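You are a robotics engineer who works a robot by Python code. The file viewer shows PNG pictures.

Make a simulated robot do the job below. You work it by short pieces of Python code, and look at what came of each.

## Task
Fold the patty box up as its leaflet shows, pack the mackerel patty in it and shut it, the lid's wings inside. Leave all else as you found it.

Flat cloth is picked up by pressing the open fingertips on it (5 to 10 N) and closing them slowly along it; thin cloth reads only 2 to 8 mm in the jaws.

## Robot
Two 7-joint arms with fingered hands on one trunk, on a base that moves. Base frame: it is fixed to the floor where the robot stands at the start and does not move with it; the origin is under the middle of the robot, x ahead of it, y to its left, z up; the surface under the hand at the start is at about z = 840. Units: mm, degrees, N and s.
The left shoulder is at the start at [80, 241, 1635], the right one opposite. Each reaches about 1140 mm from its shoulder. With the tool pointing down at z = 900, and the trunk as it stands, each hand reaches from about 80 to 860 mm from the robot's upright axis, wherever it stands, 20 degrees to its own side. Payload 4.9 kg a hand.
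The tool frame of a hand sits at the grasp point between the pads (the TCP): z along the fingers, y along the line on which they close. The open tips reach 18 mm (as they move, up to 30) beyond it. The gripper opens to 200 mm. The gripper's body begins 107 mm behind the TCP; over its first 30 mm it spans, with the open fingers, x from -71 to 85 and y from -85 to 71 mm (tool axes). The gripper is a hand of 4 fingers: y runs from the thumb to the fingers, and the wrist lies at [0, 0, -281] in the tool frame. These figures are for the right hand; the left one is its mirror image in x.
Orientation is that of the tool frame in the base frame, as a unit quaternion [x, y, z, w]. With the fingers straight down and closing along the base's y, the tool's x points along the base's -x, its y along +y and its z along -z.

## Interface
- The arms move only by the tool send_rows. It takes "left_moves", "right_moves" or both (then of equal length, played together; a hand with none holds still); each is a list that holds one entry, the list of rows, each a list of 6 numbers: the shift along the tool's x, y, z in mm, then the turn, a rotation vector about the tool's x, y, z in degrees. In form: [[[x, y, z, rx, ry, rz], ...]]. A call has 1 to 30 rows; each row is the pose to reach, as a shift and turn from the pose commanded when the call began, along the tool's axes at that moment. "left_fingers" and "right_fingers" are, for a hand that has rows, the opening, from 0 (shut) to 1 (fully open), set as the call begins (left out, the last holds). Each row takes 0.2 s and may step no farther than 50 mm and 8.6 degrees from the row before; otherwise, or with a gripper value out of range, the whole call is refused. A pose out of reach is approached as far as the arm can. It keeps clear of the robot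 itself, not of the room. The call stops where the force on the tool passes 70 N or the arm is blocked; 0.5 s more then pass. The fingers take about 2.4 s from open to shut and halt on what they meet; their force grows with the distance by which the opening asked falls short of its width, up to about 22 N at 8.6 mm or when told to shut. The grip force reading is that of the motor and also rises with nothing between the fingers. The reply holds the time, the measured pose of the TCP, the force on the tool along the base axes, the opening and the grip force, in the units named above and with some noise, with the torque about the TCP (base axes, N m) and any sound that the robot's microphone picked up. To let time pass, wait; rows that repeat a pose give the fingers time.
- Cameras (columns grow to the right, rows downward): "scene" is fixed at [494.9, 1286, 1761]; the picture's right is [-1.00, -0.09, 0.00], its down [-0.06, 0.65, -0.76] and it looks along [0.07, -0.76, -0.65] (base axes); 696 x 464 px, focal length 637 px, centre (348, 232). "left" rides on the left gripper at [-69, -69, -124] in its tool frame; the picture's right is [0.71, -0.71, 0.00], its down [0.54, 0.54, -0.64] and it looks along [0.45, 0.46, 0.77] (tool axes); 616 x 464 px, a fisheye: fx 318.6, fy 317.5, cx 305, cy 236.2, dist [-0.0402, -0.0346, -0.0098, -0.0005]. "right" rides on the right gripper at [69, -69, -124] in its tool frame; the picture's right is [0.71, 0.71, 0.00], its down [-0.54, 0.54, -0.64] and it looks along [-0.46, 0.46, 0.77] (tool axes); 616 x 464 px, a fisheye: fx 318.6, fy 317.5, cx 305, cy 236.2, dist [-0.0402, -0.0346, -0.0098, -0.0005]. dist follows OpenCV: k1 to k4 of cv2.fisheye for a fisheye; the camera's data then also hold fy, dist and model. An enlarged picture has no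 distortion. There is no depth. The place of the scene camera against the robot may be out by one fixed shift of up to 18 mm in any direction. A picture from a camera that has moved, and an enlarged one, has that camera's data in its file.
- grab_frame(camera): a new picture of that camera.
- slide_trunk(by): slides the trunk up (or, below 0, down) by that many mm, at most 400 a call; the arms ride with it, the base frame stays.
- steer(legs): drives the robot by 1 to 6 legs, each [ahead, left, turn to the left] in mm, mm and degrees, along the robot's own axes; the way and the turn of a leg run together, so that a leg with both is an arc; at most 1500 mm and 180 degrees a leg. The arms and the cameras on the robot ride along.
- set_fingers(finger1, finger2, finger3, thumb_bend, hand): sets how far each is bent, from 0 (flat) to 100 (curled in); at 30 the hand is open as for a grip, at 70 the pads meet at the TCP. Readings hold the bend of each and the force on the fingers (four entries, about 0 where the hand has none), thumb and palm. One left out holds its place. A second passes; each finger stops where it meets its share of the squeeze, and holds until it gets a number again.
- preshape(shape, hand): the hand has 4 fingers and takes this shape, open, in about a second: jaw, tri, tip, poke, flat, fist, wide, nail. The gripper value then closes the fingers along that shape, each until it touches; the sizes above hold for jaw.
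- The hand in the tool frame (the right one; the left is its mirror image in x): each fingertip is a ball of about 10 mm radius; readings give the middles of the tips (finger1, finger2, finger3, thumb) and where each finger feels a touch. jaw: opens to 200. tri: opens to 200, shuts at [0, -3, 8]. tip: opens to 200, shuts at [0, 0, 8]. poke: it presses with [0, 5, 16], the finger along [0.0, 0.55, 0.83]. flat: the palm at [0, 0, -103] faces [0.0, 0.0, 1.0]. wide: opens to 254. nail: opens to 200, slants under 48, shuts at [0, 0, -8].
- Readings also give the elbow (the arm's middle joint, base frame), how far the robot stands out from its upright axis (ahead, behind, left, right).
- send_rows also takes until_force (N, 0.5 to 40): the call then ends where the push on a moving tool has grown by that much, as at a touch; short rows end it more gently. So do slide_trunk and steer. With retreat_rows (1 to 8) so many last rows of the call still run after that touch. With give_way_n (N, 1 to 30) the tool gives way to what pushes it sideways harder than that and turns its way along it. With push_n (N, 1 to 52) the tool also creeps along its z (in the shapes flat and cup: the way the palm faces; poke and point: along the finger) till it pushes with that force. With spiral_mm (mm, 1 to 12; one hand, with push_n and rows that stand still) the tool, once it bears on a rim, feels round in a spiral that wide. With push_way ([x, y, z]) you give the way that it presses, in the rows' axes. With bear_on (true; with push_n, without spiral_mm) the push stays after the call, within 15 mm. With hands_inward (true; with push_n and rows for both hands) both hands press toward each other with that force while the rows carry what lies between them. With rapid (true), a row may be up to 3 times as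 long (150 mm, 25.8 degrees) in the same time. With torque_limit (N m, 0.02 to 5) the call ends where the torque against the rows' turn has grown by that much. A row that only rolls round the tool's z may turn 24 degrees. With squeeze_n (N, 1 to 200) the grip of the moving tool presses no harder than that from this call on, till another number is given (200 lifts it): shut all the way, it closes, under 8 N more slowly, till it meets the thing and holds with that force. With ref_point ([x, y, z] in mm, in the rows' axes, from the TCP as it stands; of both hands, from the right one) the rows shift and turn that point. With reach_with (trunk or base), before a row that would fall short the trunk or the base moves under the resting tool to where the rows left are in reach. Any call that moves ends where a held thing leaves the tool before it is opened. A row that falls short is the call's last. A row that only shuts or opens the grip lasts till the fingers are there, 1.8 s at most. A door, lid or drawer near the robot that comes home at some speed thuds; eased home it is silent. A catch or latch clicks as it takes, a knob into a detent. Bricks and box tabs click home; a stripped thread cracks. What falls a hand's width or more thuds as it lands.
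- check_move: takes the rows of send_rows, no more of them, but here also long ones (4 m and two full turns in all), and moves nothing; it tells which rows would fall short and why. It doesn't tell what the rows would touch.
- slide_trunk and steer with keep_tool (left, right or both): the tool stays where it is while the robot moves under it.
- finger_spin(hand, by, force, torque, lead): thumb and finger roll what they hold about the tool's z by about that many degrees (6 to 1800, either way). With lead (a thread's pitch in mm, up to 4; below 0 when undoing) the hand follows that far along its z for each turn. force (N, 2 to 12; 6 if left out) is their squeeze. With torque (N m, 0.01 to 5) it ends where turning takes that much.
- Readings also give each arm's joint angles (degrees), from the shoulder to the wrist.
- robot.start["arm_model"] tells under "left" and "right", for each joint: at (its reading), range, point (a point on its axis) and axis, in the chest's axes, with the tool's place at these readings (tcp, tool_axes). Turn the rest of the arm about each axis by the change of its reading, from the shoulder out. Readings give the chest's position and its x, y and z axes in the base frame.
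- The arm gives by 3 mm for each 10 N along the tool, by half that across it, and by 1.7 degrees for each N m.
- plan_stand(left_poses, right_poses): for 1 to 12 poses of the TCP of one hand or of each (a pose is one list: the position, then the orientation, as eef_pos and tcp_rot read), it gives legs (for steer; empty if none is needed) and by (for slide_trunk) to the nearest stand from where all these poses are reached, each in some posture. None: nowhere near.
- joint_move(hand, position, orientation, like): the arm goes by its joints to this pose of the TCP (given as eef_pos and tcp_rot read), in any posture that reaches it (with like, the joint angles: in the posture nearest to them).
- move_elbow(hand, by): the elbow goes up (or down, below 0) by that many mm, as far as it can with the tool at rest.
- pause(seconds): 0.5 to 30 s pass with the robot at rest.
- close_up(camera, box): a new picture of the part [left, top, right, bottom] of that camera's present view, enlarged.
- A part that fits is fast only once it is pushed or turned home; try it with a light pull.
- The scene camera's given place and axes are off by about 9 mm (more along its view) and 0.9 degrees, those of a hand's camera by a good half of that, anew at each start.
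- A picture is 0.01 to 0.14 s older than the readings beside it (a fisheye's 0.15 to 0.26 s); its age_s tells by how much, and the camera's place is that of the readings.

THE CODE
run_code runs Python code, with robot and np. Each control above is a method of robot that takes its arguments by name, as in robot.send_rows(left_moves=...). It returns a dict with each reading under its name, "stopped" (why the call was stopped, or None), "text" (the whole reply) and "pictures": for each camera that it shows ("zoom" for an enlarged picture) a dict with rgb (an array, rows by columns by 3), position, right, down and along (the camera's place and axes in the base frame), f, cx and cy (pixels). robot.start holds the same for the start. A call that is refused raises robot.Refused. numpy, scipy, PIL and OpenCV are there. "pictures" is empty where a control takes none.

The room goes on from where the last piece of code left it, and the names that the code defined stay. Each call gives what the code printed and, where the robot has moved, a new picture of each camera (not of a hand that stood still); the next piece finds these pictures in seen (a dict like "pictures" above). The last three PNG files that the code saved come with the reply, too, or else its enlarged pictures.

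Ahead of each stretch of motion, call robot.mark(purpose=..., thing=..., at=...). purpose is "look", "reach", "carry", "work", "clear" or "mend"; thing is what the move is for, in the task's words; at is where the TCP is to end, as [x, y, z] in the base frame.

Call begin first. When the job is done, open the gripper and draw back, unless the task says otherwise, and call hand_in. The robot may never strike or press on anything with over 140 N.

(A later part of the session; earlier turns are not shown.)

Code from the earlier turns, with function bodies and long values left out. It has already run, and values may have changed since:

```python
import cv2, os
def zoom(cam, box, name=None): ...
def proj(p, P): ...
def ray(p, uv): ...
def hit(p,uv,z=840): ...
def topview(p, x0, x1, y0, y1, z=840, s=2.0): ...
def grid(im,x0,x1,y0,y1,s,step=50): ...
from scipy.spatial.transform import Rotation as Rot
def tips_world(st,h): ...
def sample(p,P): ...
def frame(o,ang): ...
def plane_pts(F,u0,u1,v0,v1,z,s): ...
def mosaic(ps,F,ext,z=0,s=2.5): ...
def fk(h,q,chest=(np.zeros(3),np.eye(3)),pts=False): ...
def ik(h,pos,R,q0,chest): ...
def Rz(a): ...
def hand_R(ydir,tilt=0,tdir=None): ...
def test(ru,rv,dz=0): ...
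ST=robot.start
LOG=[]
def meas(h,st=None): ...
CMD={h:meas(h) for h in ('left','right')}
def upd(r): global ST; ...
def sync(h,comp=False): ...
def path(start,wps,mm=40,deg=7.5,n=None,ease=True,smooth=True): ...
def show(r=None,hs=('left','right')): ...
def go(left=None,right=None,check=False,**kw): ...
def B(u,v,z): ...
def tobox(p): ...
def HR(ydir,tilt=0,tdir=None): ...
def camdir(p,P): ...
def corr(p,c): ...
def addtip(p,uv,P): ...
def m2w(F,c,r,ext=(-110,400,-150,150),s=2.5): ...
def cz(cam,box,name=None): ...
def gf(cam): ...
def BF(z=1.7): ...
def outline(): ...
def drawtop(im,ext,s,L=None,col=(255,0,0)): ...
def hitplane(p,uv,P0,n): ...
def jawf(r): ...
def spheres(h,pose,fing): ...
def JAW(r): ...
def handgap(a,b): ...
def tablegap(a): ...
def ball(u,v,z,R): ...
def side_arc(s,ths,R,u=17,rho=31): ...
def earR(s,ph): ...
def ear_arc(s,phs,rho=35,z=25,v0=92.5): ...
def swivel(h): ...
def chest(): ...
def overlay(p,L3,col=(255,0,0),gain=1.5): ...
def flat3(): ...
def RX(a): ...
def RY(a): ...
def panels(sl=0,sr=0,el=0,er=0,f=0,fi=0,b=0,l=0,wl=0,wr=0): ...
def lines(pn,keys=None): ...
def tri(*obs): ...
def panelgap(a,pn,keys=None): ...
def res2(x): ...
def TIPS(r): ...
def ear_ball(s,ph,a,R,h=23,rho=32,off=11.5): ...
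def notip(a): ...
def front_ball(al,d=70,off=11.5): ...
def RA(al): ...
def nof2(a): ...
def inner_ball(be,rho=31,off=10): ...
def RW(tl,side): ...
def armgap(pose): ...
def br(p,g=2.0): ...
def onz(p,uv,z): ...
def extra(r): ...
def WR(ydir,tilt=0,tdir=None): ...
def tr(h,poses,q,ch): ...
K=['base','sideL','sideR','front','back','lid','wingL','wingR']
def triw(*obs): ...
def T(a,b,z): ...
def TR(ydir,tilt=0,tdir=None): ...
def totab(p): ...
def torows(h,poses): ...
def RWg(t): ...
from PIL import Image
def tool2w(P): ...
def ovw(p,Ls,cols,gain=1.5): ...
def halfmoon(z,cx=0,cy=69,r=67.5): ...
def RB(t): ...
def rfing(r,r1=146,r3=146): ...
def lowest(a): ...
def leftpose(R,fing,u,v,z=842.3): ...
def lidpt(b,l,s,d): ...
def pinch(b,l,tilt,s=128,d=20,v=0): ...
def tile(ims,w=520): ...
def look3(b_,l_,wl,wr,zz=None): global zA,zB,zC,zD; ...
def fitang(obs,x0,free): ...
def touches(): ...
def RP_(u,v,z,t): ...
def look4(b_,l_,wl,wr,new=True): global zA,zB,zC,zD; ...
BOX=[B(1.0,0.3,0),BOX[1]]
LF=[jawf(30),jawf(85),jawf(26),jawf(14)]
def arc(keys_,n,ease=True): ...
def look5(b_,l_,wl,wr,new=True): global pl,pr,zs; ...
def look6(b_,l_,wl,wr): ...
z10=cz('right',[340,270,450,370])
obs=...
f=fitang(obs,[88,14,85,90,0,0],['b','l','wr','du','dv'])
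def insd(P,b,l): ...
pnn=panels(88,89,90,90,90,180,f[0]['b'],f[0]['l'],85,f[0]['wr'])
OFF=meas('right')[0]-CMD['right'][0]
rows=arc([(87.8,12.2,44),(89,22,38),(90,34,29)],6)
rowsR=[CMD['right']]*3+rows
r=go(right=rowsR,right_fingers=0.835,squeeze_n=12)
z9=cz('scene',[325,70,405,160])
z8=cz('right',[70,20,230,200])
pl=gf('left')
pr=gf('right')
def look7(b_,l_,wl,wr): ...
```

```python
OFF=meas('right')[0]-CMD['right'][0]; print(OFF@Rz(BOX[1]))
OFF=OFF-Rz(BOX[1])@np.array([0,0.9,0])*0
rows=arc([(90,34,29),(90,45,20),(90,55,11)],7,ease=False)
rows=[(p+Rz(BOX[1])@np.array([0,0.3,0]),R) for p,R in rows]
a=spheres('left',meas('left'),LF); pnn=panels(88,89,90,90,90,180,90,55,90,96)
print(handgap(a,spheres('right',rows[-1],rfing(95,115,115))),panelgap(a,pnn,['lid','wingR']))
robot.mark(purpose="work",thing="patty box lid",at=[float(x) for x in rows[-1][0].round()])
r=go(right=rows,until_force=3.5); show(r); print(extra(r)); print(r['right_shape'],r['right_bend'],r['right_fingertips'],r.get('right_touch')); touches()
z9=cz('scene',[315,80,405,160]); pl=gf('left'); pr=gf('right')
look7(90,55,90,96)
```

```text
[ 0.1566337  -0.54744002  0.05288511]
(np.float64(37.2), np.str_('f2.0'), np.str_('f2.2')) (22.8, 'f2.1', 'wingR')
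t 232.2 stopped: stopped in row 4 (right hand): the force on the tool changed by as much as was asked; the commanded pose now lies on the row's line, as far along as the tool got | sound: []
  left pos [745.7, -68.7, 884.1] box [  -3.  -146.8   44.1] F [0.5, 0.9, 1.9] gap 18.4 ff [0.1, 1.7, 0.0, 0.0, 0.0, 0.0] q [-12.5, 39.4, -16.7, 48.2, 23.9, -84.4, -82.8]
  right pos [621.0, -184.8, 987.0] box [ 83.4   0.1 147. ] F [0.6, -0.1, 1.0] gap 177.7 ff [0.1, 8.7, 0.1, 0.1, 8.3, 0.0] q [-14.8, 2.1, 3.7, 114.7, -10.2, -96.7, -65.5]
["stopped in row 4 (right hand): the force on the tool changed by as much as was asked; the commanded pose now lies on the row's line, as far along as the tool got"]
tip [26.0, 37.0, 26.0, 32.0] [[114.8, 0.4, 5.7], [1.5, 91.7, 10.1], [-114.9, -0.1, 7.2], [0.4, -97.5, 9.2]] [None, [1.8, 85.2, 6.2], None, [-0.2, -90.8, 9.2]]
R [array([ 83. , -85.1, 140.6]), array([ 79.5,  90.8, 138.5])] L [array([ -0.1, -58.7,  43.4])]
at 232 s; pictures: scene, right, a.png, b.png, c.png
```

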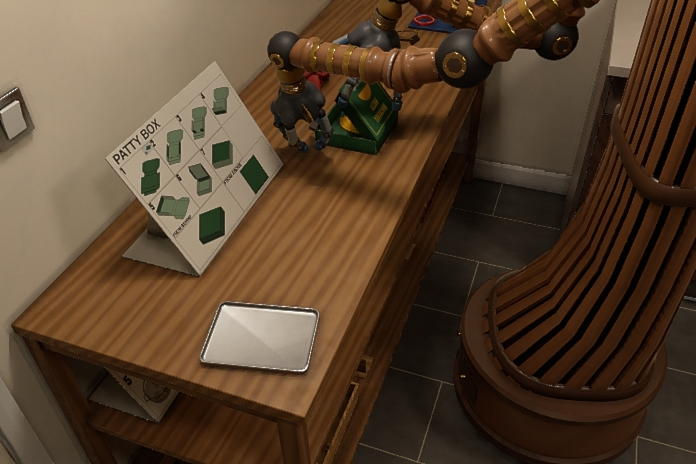

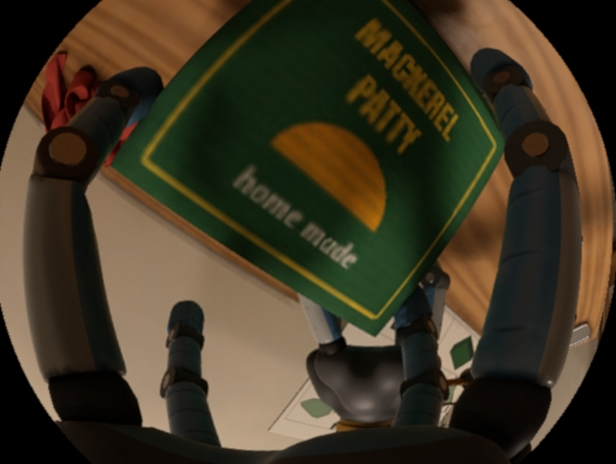

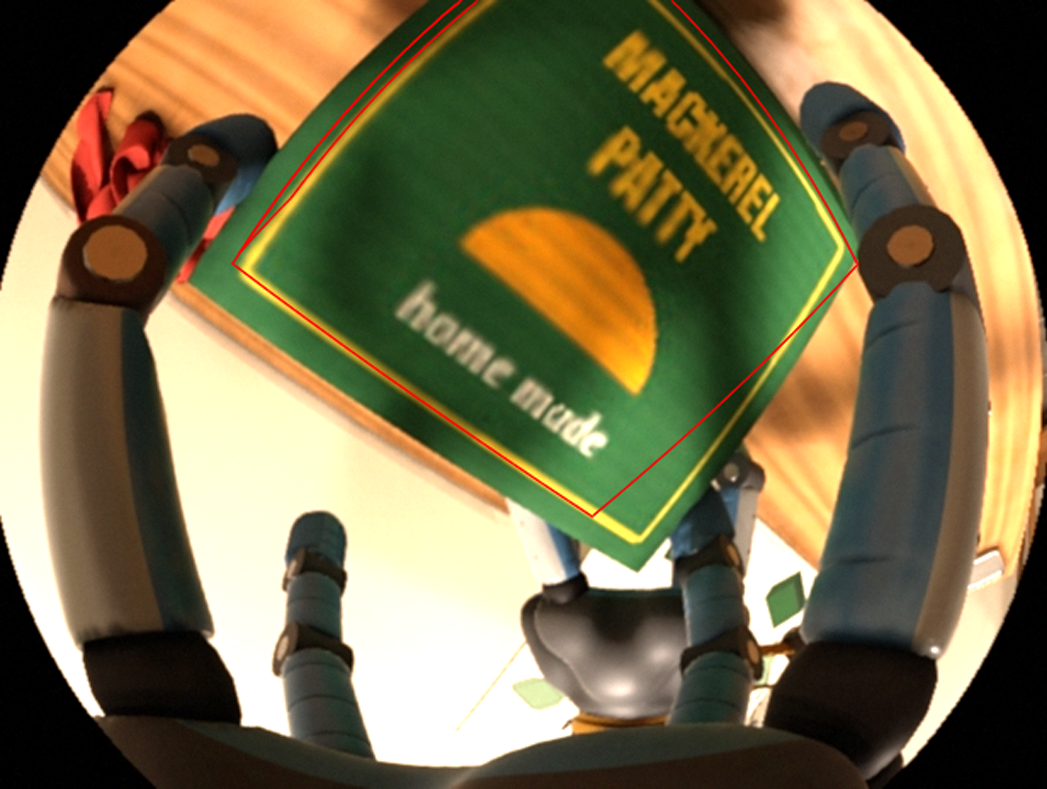

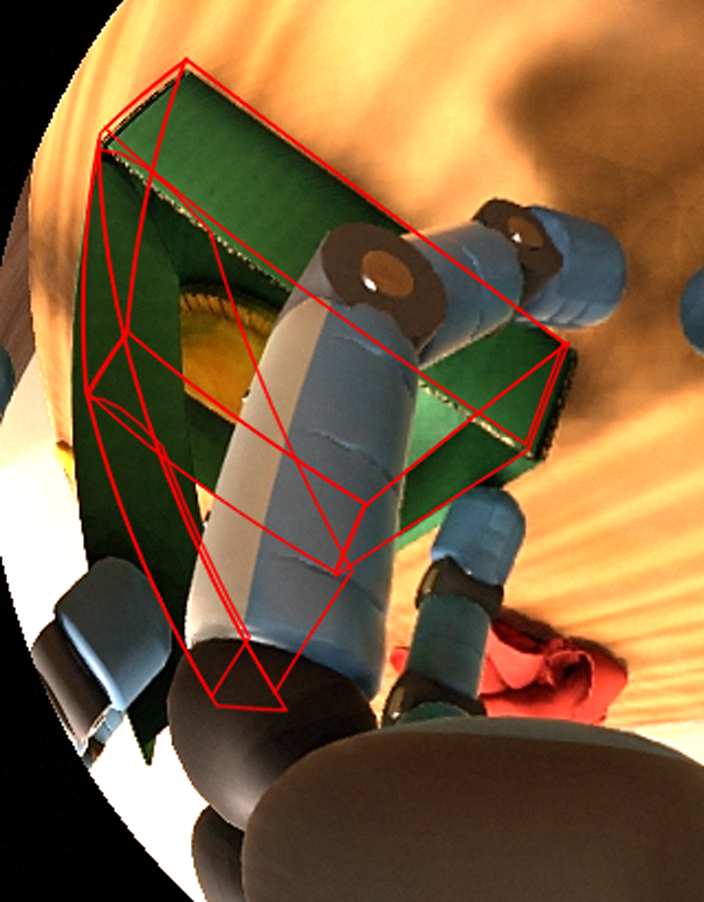

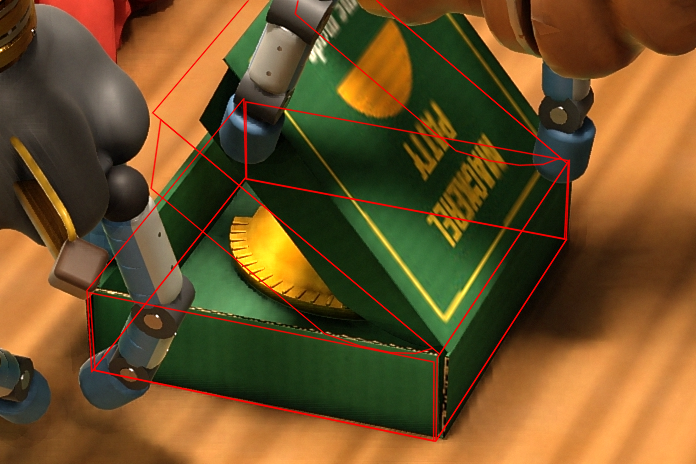

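```python
za=cz('scene',[358,122,388,156]); zb=cz('left',[50,90,130,190]); zc=cz('right',[120,0,260,140])
def tile2(ims,h=560):
    return np.hstack([cv2.resize(i,(int(i.shape[1]*h/i.shape[0]),h)) for i in ims])
Image.fromarray(tile2([np.array(br(za,3.0)),np.array(br(zb,3.5))])).save('a.png')
Image.fromarray(np.array(br(zc,2.2))).save('b.png')
obs=[(z9,'wingR',5,(200,119)),(z9,'back',2,(446,351)),(pr,'lid',1,(111,165)),(pr,'lid',2,(376,335))]
f=fitang(obs,[89,38,90,96,0,0],['b','l','wr','dv']); print(f)
print([insd(tobox(x),f[0]['b'],f[0]['l']) for x in tips_world(ST,'right')],tobox(CMD['right'][0]).round(1),ST['right_moment'],ST['chest position'],LOG[-2]['chest position'])
```

```text
({'b': np.float64(85.5), 'l': np.float64(44.7), 'wr': np.float64(103.6), 'dv': np.float64(3.0)}, array([ 1.,  1.,  0.,  5., -2., -0., -5.,  3.]))
[array([ 29.4, -49. ,  -0. ]), array([127.3,   7.7, -91.7]), array([231.7,  59.9,  -0.2]), array([129. ,   7.9,  97.5])] [ 83.5   0.1 146.8] [-0.02, -0.02, 0.13] [6.5, -0.6, 1546.0] [6.2, -0.3, 1547.0]
at 232 s; pictures: a.png, b.png
```

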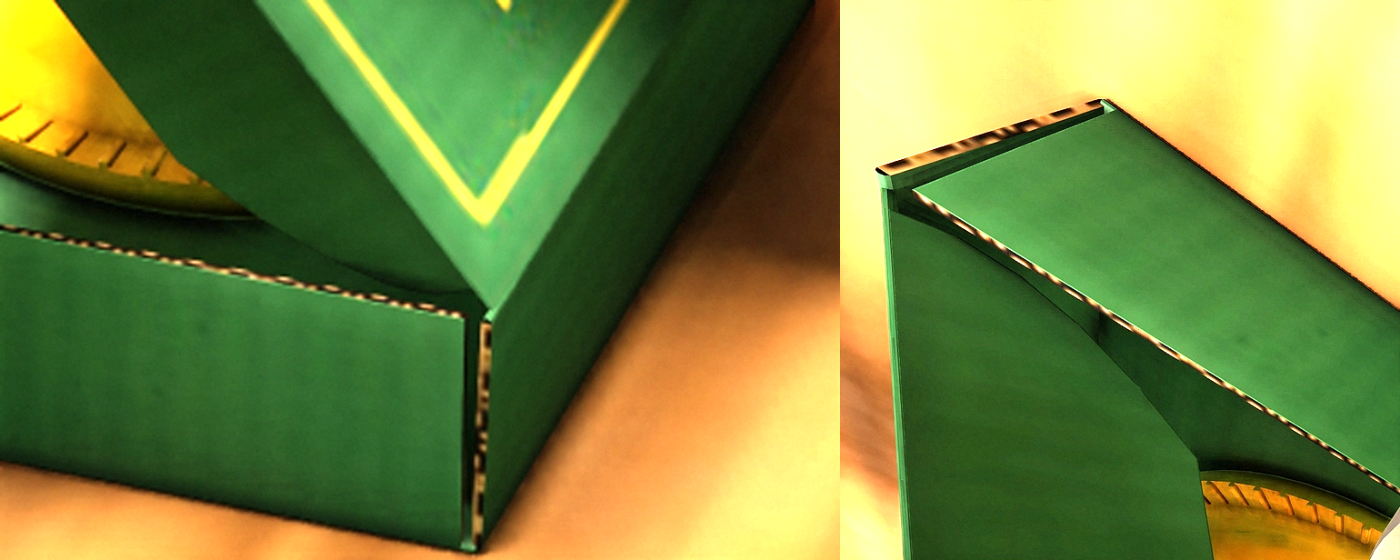

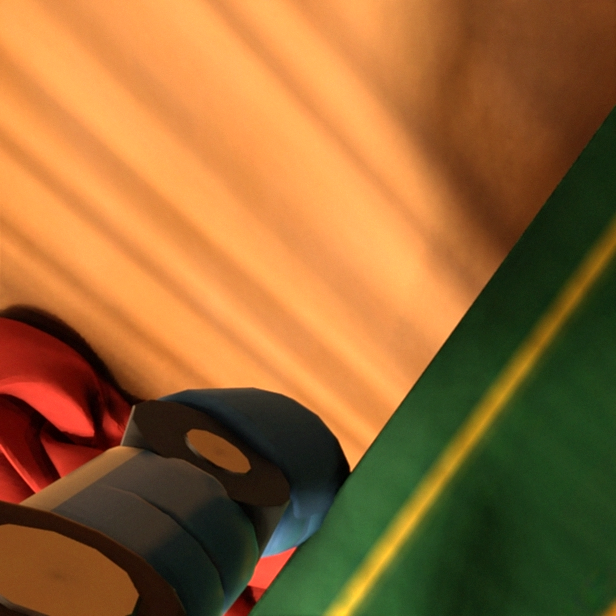

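```python
S0,D0=129.0,7.5
OFF=np.zeros(3)
rows=arc([(86,44,23),(89,48,17),(90,57,9)],6,ease=False)
rows=[(p+Rz(BOX[1])@np.array([0,0.3,0]),R) for p,R in rows]
print(Rot.from_matrix(CMD['right'][1]@RB(23).T).magnitude()*57.3,[tobox(x[0]).round(1) for x in rows])
sync('left',True); pl0,Rl0=CMD['left']
robot.mark(purpose="work",thing="patty box lid",at=[float(x) for x in rows[-1][0].round()])
r=go(right=rows,left=[(pl0-[0,0,1.2],Rl0)]); show(r); print(extra(r)); print(r['right_shape'],r['right_bend'],r['right_fingertips'],r.get('right_touch'),r['right_moment']); touches()
z9=cz('scene',[315,80,405,160]); pl=gf('left'); pr=gf('right')
look7(90,57,95,100)
```

```text
1.1245590934347913 [array([ 77.3,  -0.2, 141.8]), array([ 71.8,  -0.2, 137.2]), array([ 67.4,  -0.2, 132.9]), array([ 63.1,  -0.2, 128.1]), array([ 58.9,  -0.2, 122.7]), array([ 55. ,  -0.2, 116.9])]
t 233.9 stopped: None | sound: []
  left pos [744.7, -67.8, 883.3] box [  -1.8 -147.4   43.3] F [0.4, 0.2, 3.1] gap 18.4 ff [0.0, 2.9, 0.0, 0.0, 0.0, 0.0] q [-12.4, 39.3, -16.7, 48.3, 24.0, -84.3, -82.9]
  right pos [648.9, -192.9, 958.1] box [ 54.4  -0.1 118.1] F [1.3, 2.5, 1.1] gap 177.5 ff [0.0, 9.6, 0.1, 0.0, 7.8, 0.0] q [-12.0, 11.6, 6.1, 101.1, -4.7, -104.3, -69.2]
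[]
tip [26.0, 37.0, 26.0, 33.0] [[114.8, 0.4, 5.7], [1.5, 90.6, 9.4], [-114.9, -0.1, 7.2], [0.4, -97.5, 9.2]] [None, [1.4, 84.2, 6.1], None, [-0.2, -90.5, 8.9]] [-0.11, 0.01, 0.02]
R [array([ 55. , -84.4, 112. ]), array([ 52.7,  90.3, 109.2])] L [array([  0.7, -58.9,  44.1])]
at 234 s; pictures: scene, right, a.png, b.png, c.png
```

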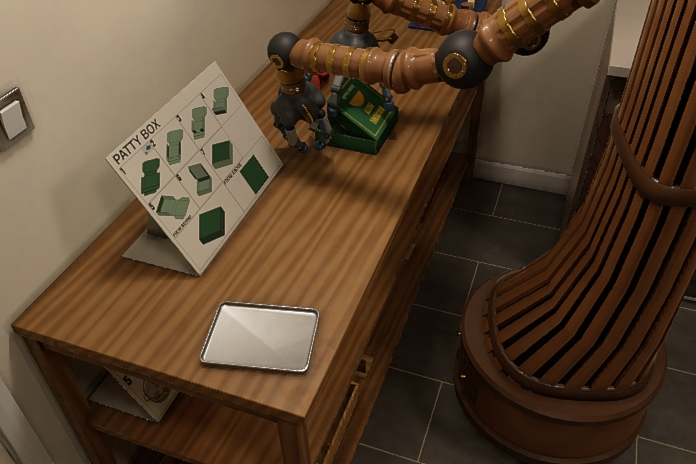

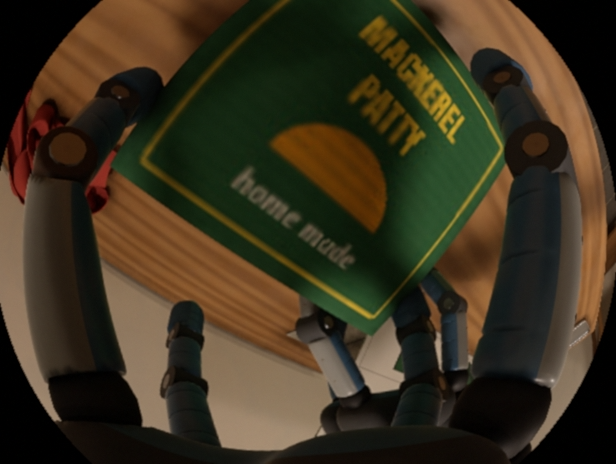

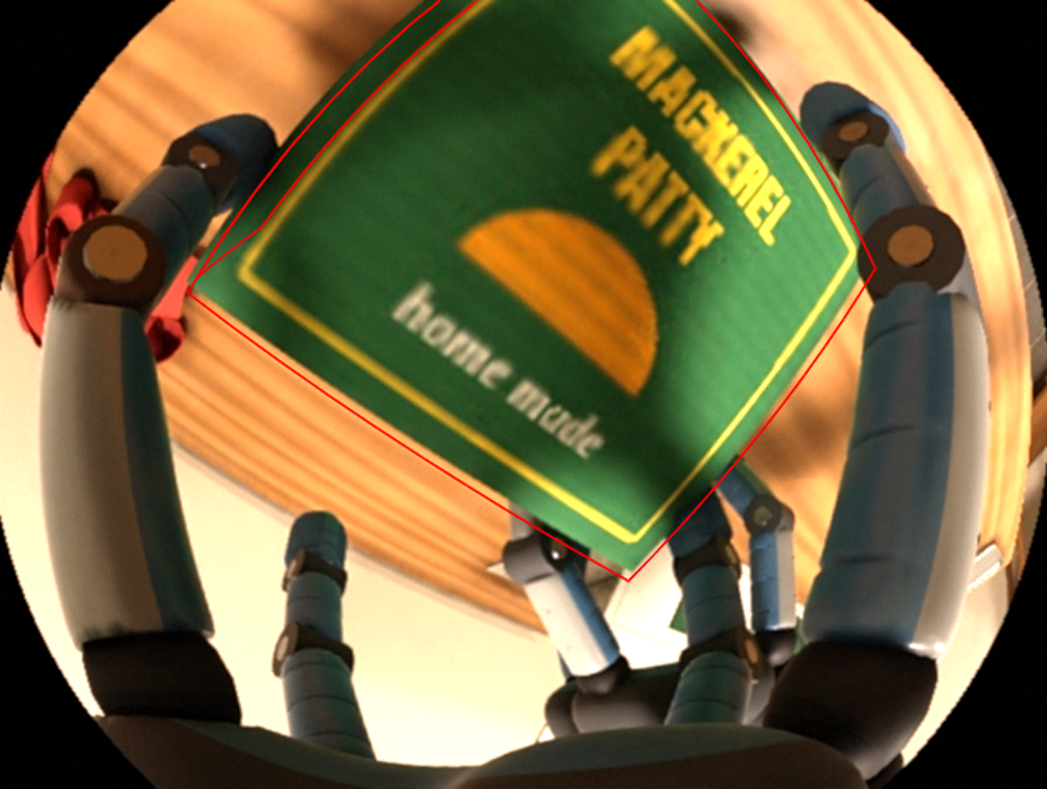

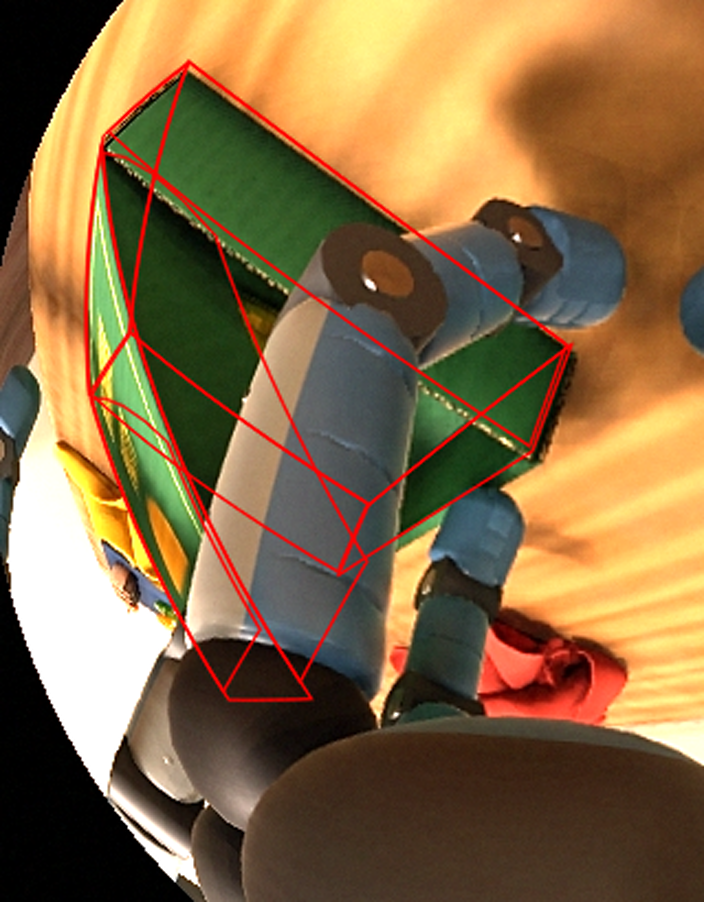

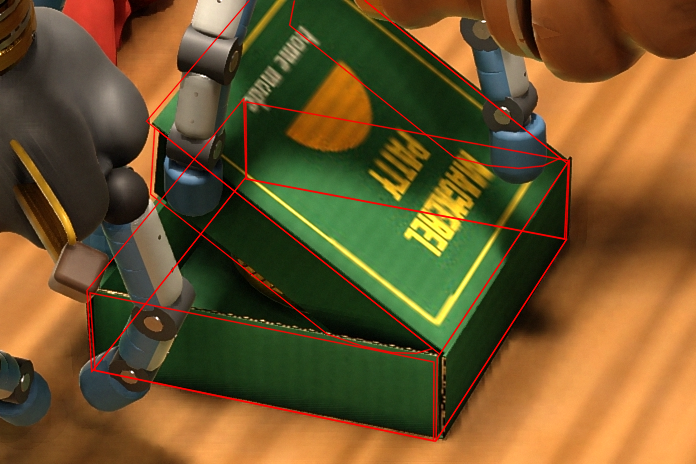

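```python
pL,RL=meas('left')
PARKL=(B(120,-330,190),HR(90))
rowsL=path((pL,RL),[(pL+Rz(BOX[1])@np.array([0,-5,14]),RL),(B(20,-215,105),HR(90,9,90)),PARKL],mm=34,deg=6)
rowsL=[(pL+[0,0,4],RL)]+rowsL
rows=arc([(90,57,9),(90,69,3),(90,80,0)],7,ease=True)
rows=[(p+Rz(BOX[1])@np.array([0,1.5,0])*min(1,(i+1)/3),R) for i,(p,R) in enumerate(rows)]
rowsR=[CMD['right']]*(len(rowsL)-len(rows)) + rows if len(rowsL)>len(rows) else rows
print(len(rowsL),len(rowsR))
for l,rr in zip(rowsL,rowsR):
    a=spheres('left',l,LF); print(totab(l[0]).round(),tobox(rr[0]).round(),handgap(a,spheres('right',rr,rfing(95,115,115)))[0],panelgap(a,pnn,['lid','wingR','front','sideR']))
go(left=rowsL,right=rowsR,check=True)
robot.mark(purpose="work",thing="patty box lid",at=[float(x) for x in rows[-1][0].round()])
r=go(left=rowsL,right=rowsR); show(r); print(extra(r))
if r['stopped'] and 'left the tool' in r['stopped'] and 'left hand' in r['stopped']:
    sync('left'); sync('right'); d=[np.linalg.norm(x[0]-CMD['left'][0]) for x in rowsL]; i=int(np.argmin(d))
    r=go(left=rowsL[i+1:],right=rowsR[i+1:]); show(r); print(extra(r))
print(r['right_shape'],r['right_bend'],r['right_fingertips'],r.get('right_touch'),r['right_moment'])
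z9=cz('scene',[305,75,415,160]); pl=gf('left'); pr=gf('right')
look7(90,80,95,100)
```

```text
10 10
[342.  71.  47.] [ 55.  -0. 117.] 35.6 (3.4, 'f2.tip', 'front')
[342.  76.  59.] [ 55.  -0. 117.] 35.9 (14.8, 'f2.tip', 'front')
[335.  99.  81.] [ 55.  -0. 117.] 25.3 (12.3, 'f2.2', 'wingR')
[326. 129.  99.] [ 53.   0. 114.] 20.6 (22.9, 'f2.1', 'lid')
[316. 155. 117.] [ 50.   0. 107.] 30.3 (43.9, 'f2.2', 'lid')
[302. 180. 134.] [46.  1. 99.] 51.4 (69.0, 'f2.2', 'lid')
[284. 203. 151.] [43.  1. 90.] 77.6 (95.6, 'f2.2', 'lid')
[263. 225. 167.] [40.  1. 81.] 108.3 (123.7, 'f2.2', 'lid')
[239. 247. 183.] [38.  1. 73.] 142.5 (152.8, 'f2.2', 'lid')
[227. 257. 190.] [38.  1. 68.] 160.3 (167.6, 'f2.2', 'wingR')
every row is in reach
left fingertips at the last pose, as now bent (base frame): [[649.0, 150.0, 1023.0], [657.0, 61.0, 1021.0], [707.0, 133.0, 1023.0], [682.0, 156.0, 1022.0]]
right fingertips at the last pose, as now bent (base frame): [[555.0, -165.0, 903.0], [691.0, -110.0, 900.0], [776.0, -230.0, 901.0], [638.0, -291.0, 899.0]]
t 237.2 stopped: None | sound: []
  left pos [677.2, 140.9, 1031.4] box [ 122.5 -328.1  191.4] F [0.4, -0.2, -0.5] gap 18.4 ff [0.0, 0.1, 0.1, 0.0, 0.1, 0.0] q [20.5, 29.0, -41.3, 94.7, 20.6, -115.6, -79.8]
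  right pos [665.1, -197.9, 908.9] box [37.4  0.  68.9] F [0.4, 1.5, 1.9] gap 176.4 ff [0.1, 9.6, 0.1, 0.0, 9.3, 0.0] q [-9.9, 17.4, 7.4, 86.7, -2.1, -104.0, -71.2]
[]
tip [26.0, 38.0, 26.0, 33.0] [[114.8, 0.4, 5.7], [1.5, 90.6, 9.4], [-114.9, -0.1, 7.2], [0.4, -97.5, 9.2]] [None, [0.5, 85.0, 4.6], None, [0.0, -92.1, 7.3]] [-0.14, 0.11, 0.07]
at 237 s; pictures: scene, right, left, a.png, b.png, c.png
```

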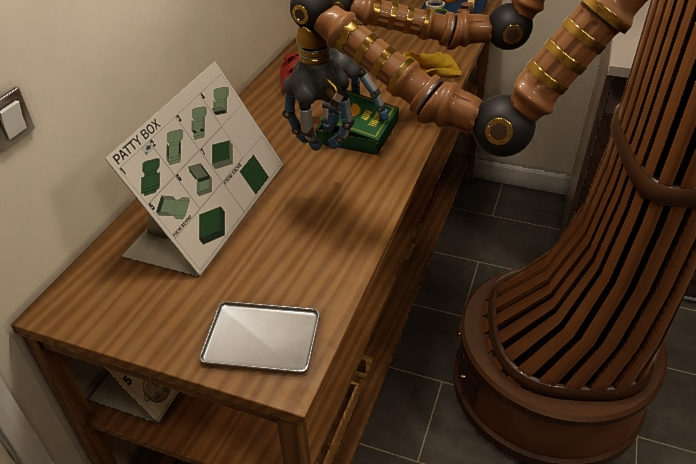

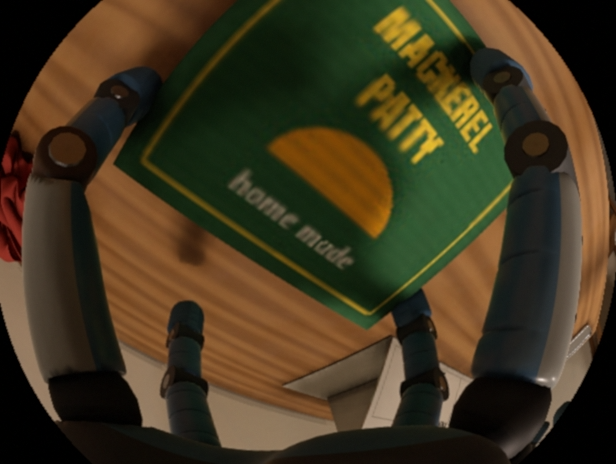

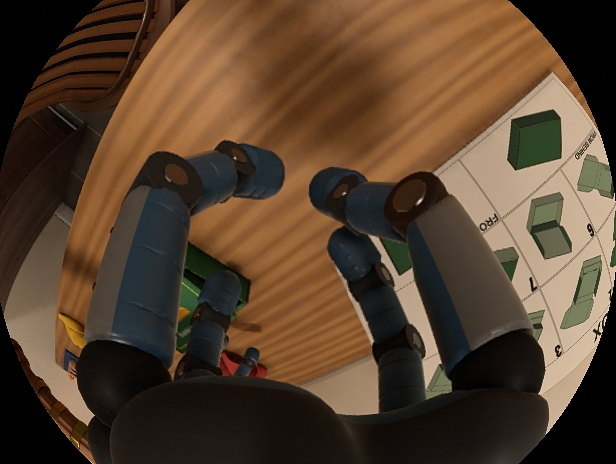

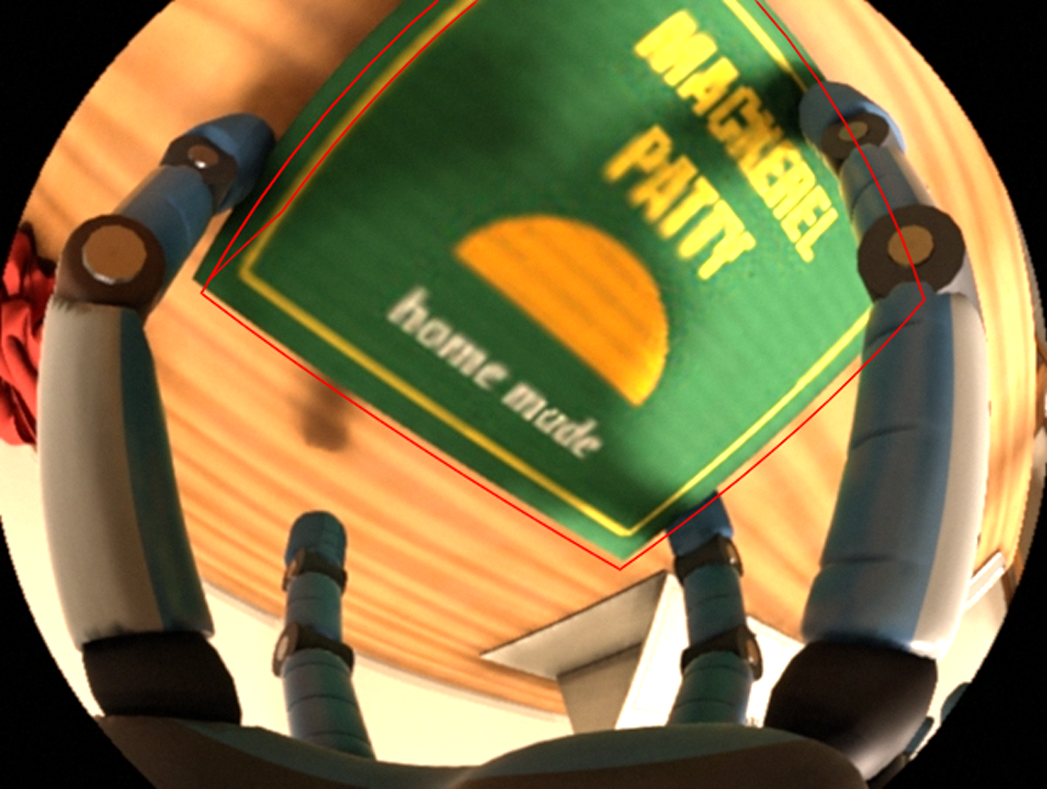

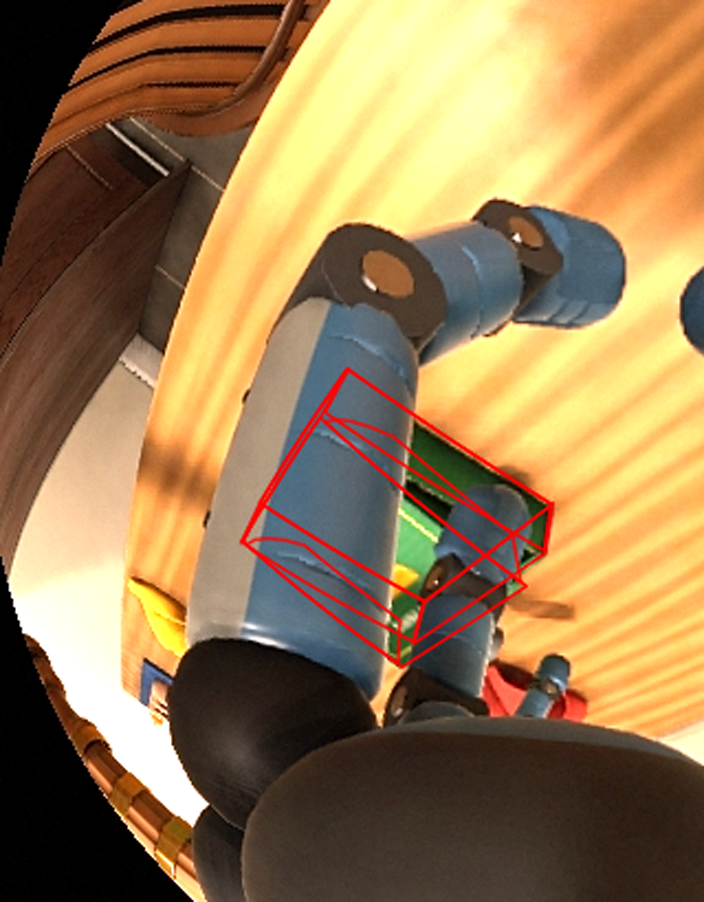

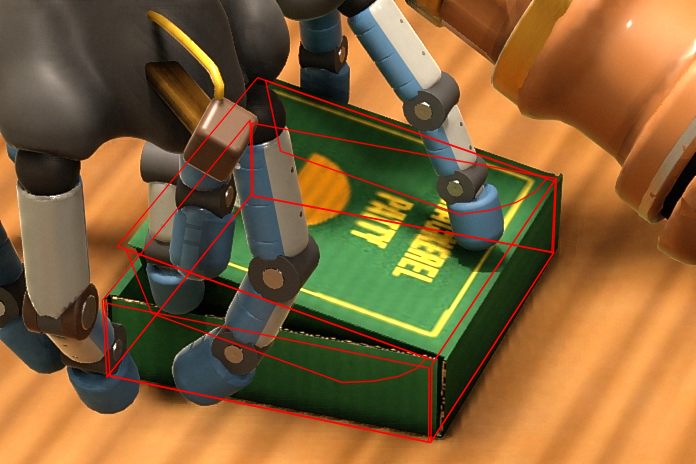

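```python
pR0,RR0=CMD['right']; fw=Rz(BOX[1])@np.array([-1.,0,0])
robot.mark(purpose="work",thing="patty box lid",at=[float(x) for x in (pR0+2.8*fw-[0,0,3]).round()])
r=go(right=[(pR0+1.5*fw-[0,0,1.5],RR0),(pR0+2.8*fw-[0,0,3],RR0)]); show(r,('right',)); print(extra(r))
zE=cz('scene',[365,95,405,158]); 
PARK2=(T(150,470,200),TR(-80))
rowsL=path(CMD['left'],[PARK2],mm=34,deg=6)
pR0,RR0=CMD['right']
n=len(rowsL)
up=path((pR0,RR0),[(pR0+[0,0,26]+4*fw,RR0)],n=n-3)
rowsR=[(pR0,RR0)]*3+up
go(left=rowsL,right=rowsR,check=True)
robot.mark(purpose="clear",thing="patty box wings",at=[float(x) for x in up[-1][0].round()])
r=go(left=rowsL,right=rowsR,right_fingers=1.0); show(r); print(extra(r)); print(r['right_fingertips'],r.get('right_touch'))
z9=cz('scene',[305,75,415,160]); pl=gf('left'); pr=gf('right')
look7(90,80,88,88)
Image.fromarray(tile2([np.array(br(zE,2.0)),np.array(br(z9,2.0))])).save('b.png')
```

```text
t 238.1 stopped: None | sound: []
  right pos [667.7, -197.3, 904.1] box [35.1 -1.3 64.1] F [-0.3, -0.1, 1.0] gap 176.2 ff [0.0, 9.4, 0.0, 0.0, 9.5, 0.0] q [-9.8, 17.8, 7.4, 85.7, -2.2, -103.4, -71.3]
[]
every row is in reach
left fingertips at the last pose, as now bent (base frame): [[627.0, 369.0, 1034.0], [653.0, 286.0, 1031.0], [686.0, 365.0, 1034.0], [658.0, 382.0, 1033.0]]
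right fingertips at the last pose, as now bent (base frame): [[562.0, -167.0, 926.0], [697.0, -113.0, 923.0], [783.0, -232.0, 924.0], [644.0, -293.0, 922.0]]
t 240.6 stopped: None | sound: []
  left pos [656.0, 368.5, 1041.3] box [ 207.8 -540.2  201.3] F [-0.1, 0.4, 0.0] gap 18.4 ff [0.0, 0.0, 0.1, 0.0, 0.0, 0.1] q [50.6, 31.1, -52.4, 98.4, 26.8, -115.6, -84.5]
  right pos [673.5, -198.8, 932.0] box [29.1 -1.5 92. ] F [0.5, 0.1, 1.0] gap 199.1 ff [0.1, 0.0, 0.0, 0.1, 0.0, 0.1] q [-9.5, 18.8, 7.4, 88.0, -2.1, -106.5, -71.8]
[]
[[145.1, 0.1, -12.4], [-0.1, 109.1, 8.2], [-145.8, -0.1, -12.9], [0.0, -109.8, 8.1]] None
at 241 s; pictures: scene, right, left, a.png, c.png, b.png
```

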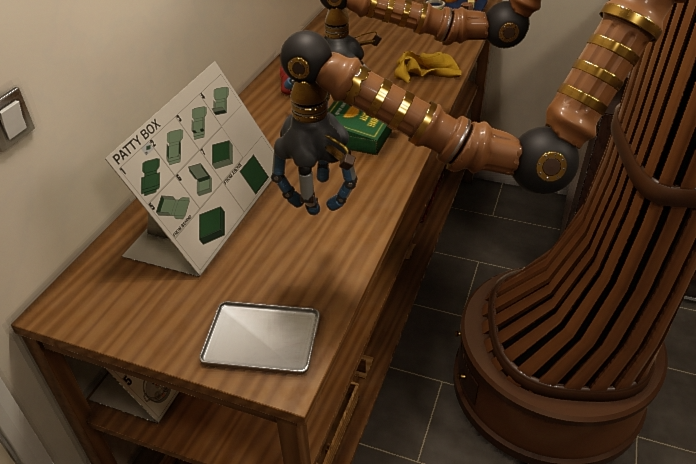

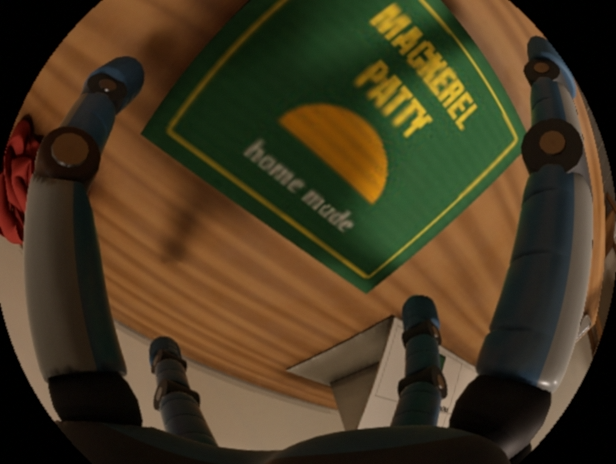

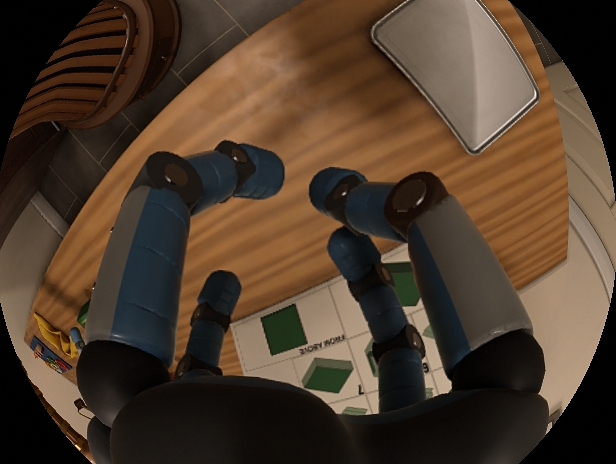

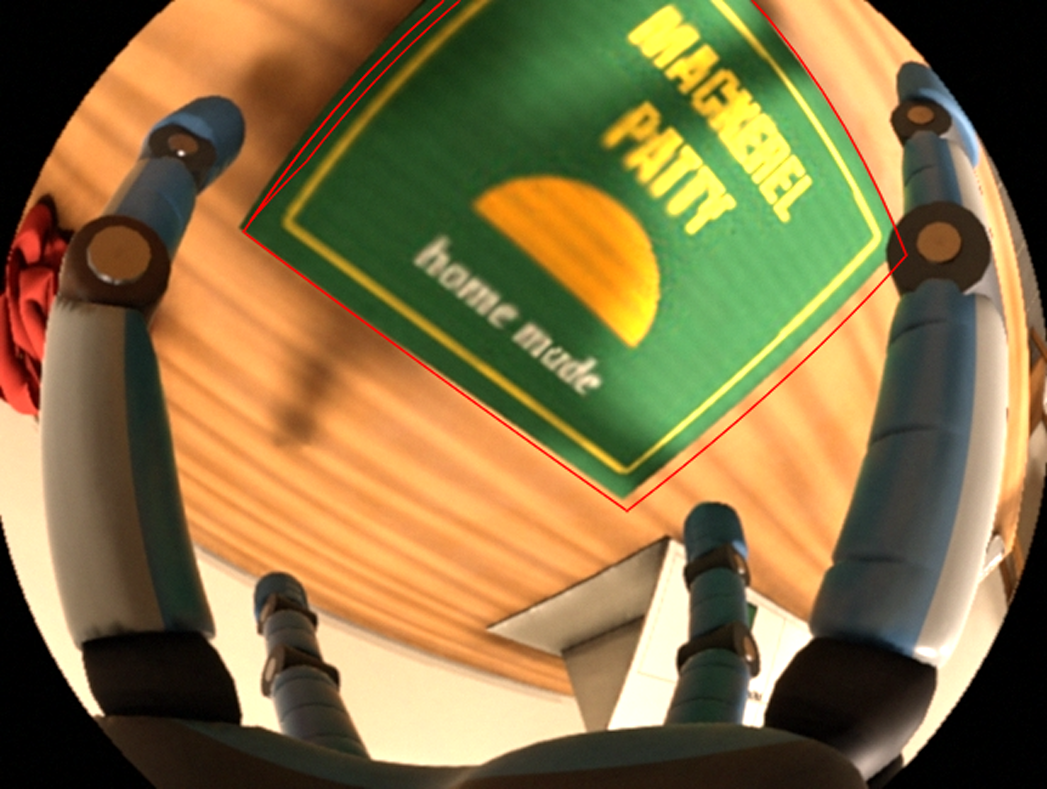

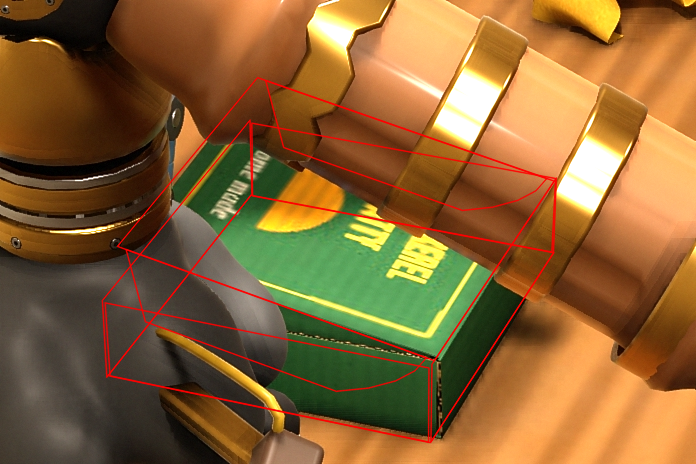

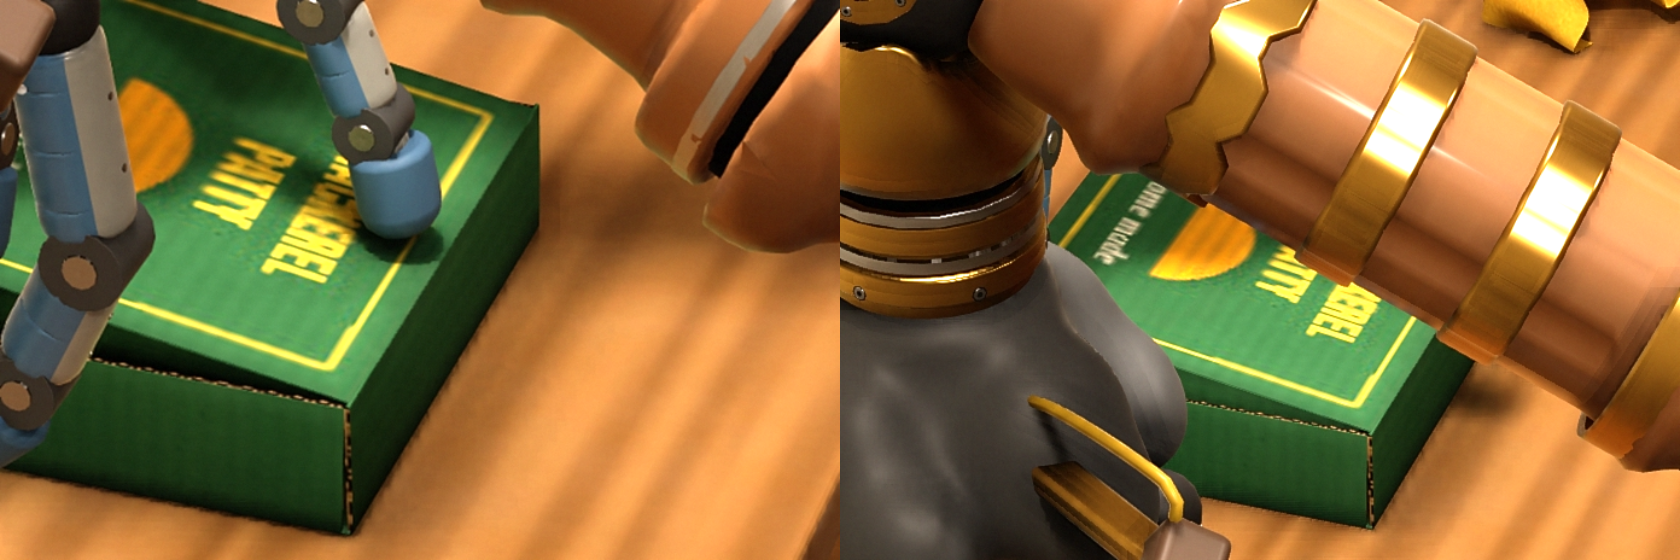

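```python
PARK3=(np.array([400.,600,1060]),WR(-60))
rowsL=path(CMD['left'],[PARK3],mm=40,deg=6)
n=len(rowsL); print(n)
ctr=1.5
rowsR=path(CMD['right'],[(B(17,ctr,93),RB(0))],n=n)
go(left=rowsL,right=rowsR,check=True)
robot.mark(purpose="reach",thing="patty box lid",at=[float(x) for x in rowsR[-1][0].round()])
r=go(left=rowsL,right=rowsR,right_fingers=0.5,left_fingers=1.0); show(r); print(extra(r)); print(r['right_fingertips'],r.get('right_touch'),r['left_shape'])
z9=cz('scene',[305,75,415,160]); pl=gf('left'); pr=gf('right')
obs=[]
look7(88,83.5,88,88)
Image.fromarray(np.array(br(cz('scene',[308,100,392,160]),2.0))).save('b.png')
```

```text
10
every row is in reach
left fingertips at the last pose, as now bent (base frame): [[370.0, 584.0, 1054.0], [439.0, 530.0, 1052.0], [422.0, 614.0, 1054.0], [389.0, 612.0, 1053.0]]
right fingertips at the last pose, as now bent (base frame): [[547.0, -163.0, 946.0], [717.0, -98.0, 925.0], [826.0, -246.0, 946.0], [654.0, -309.0, 925.0]]
t 243.5 stopped: None | sound: []
  left pos [397.5, 597.8, 1062.1] box [ 521.  -686.2  222.1] F [0.7, 0.0, 0.1] gap 198.4 ff [0.0, 0.0, 0.0, 0.0, 0.0, 0.1] q [106.8, 76.0, -108.7, 118.0, 68.4, -80.7, -44.5]
  right pos [685.1, -203.1, 933.4] box [16.7 -0.7 93.4] F [-0.2, -0.1, 0.8] gap 100.7 ff [0.0, 0.1, 0.0, 0.0, 0.0, 0.1] q [-8.7, 20.6, 7.6, 85.4, -2.3, -105.8, -72.6]
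[]
[[145.1, 0.1, -12.4], [0.2, 58.9, 8.0], [-143.9, 0.1, -10.6], [0.4, -59.6, 8.5]] None tip
at 244 s; pictures: scene, right, left, a.png, c.png, b.png
```

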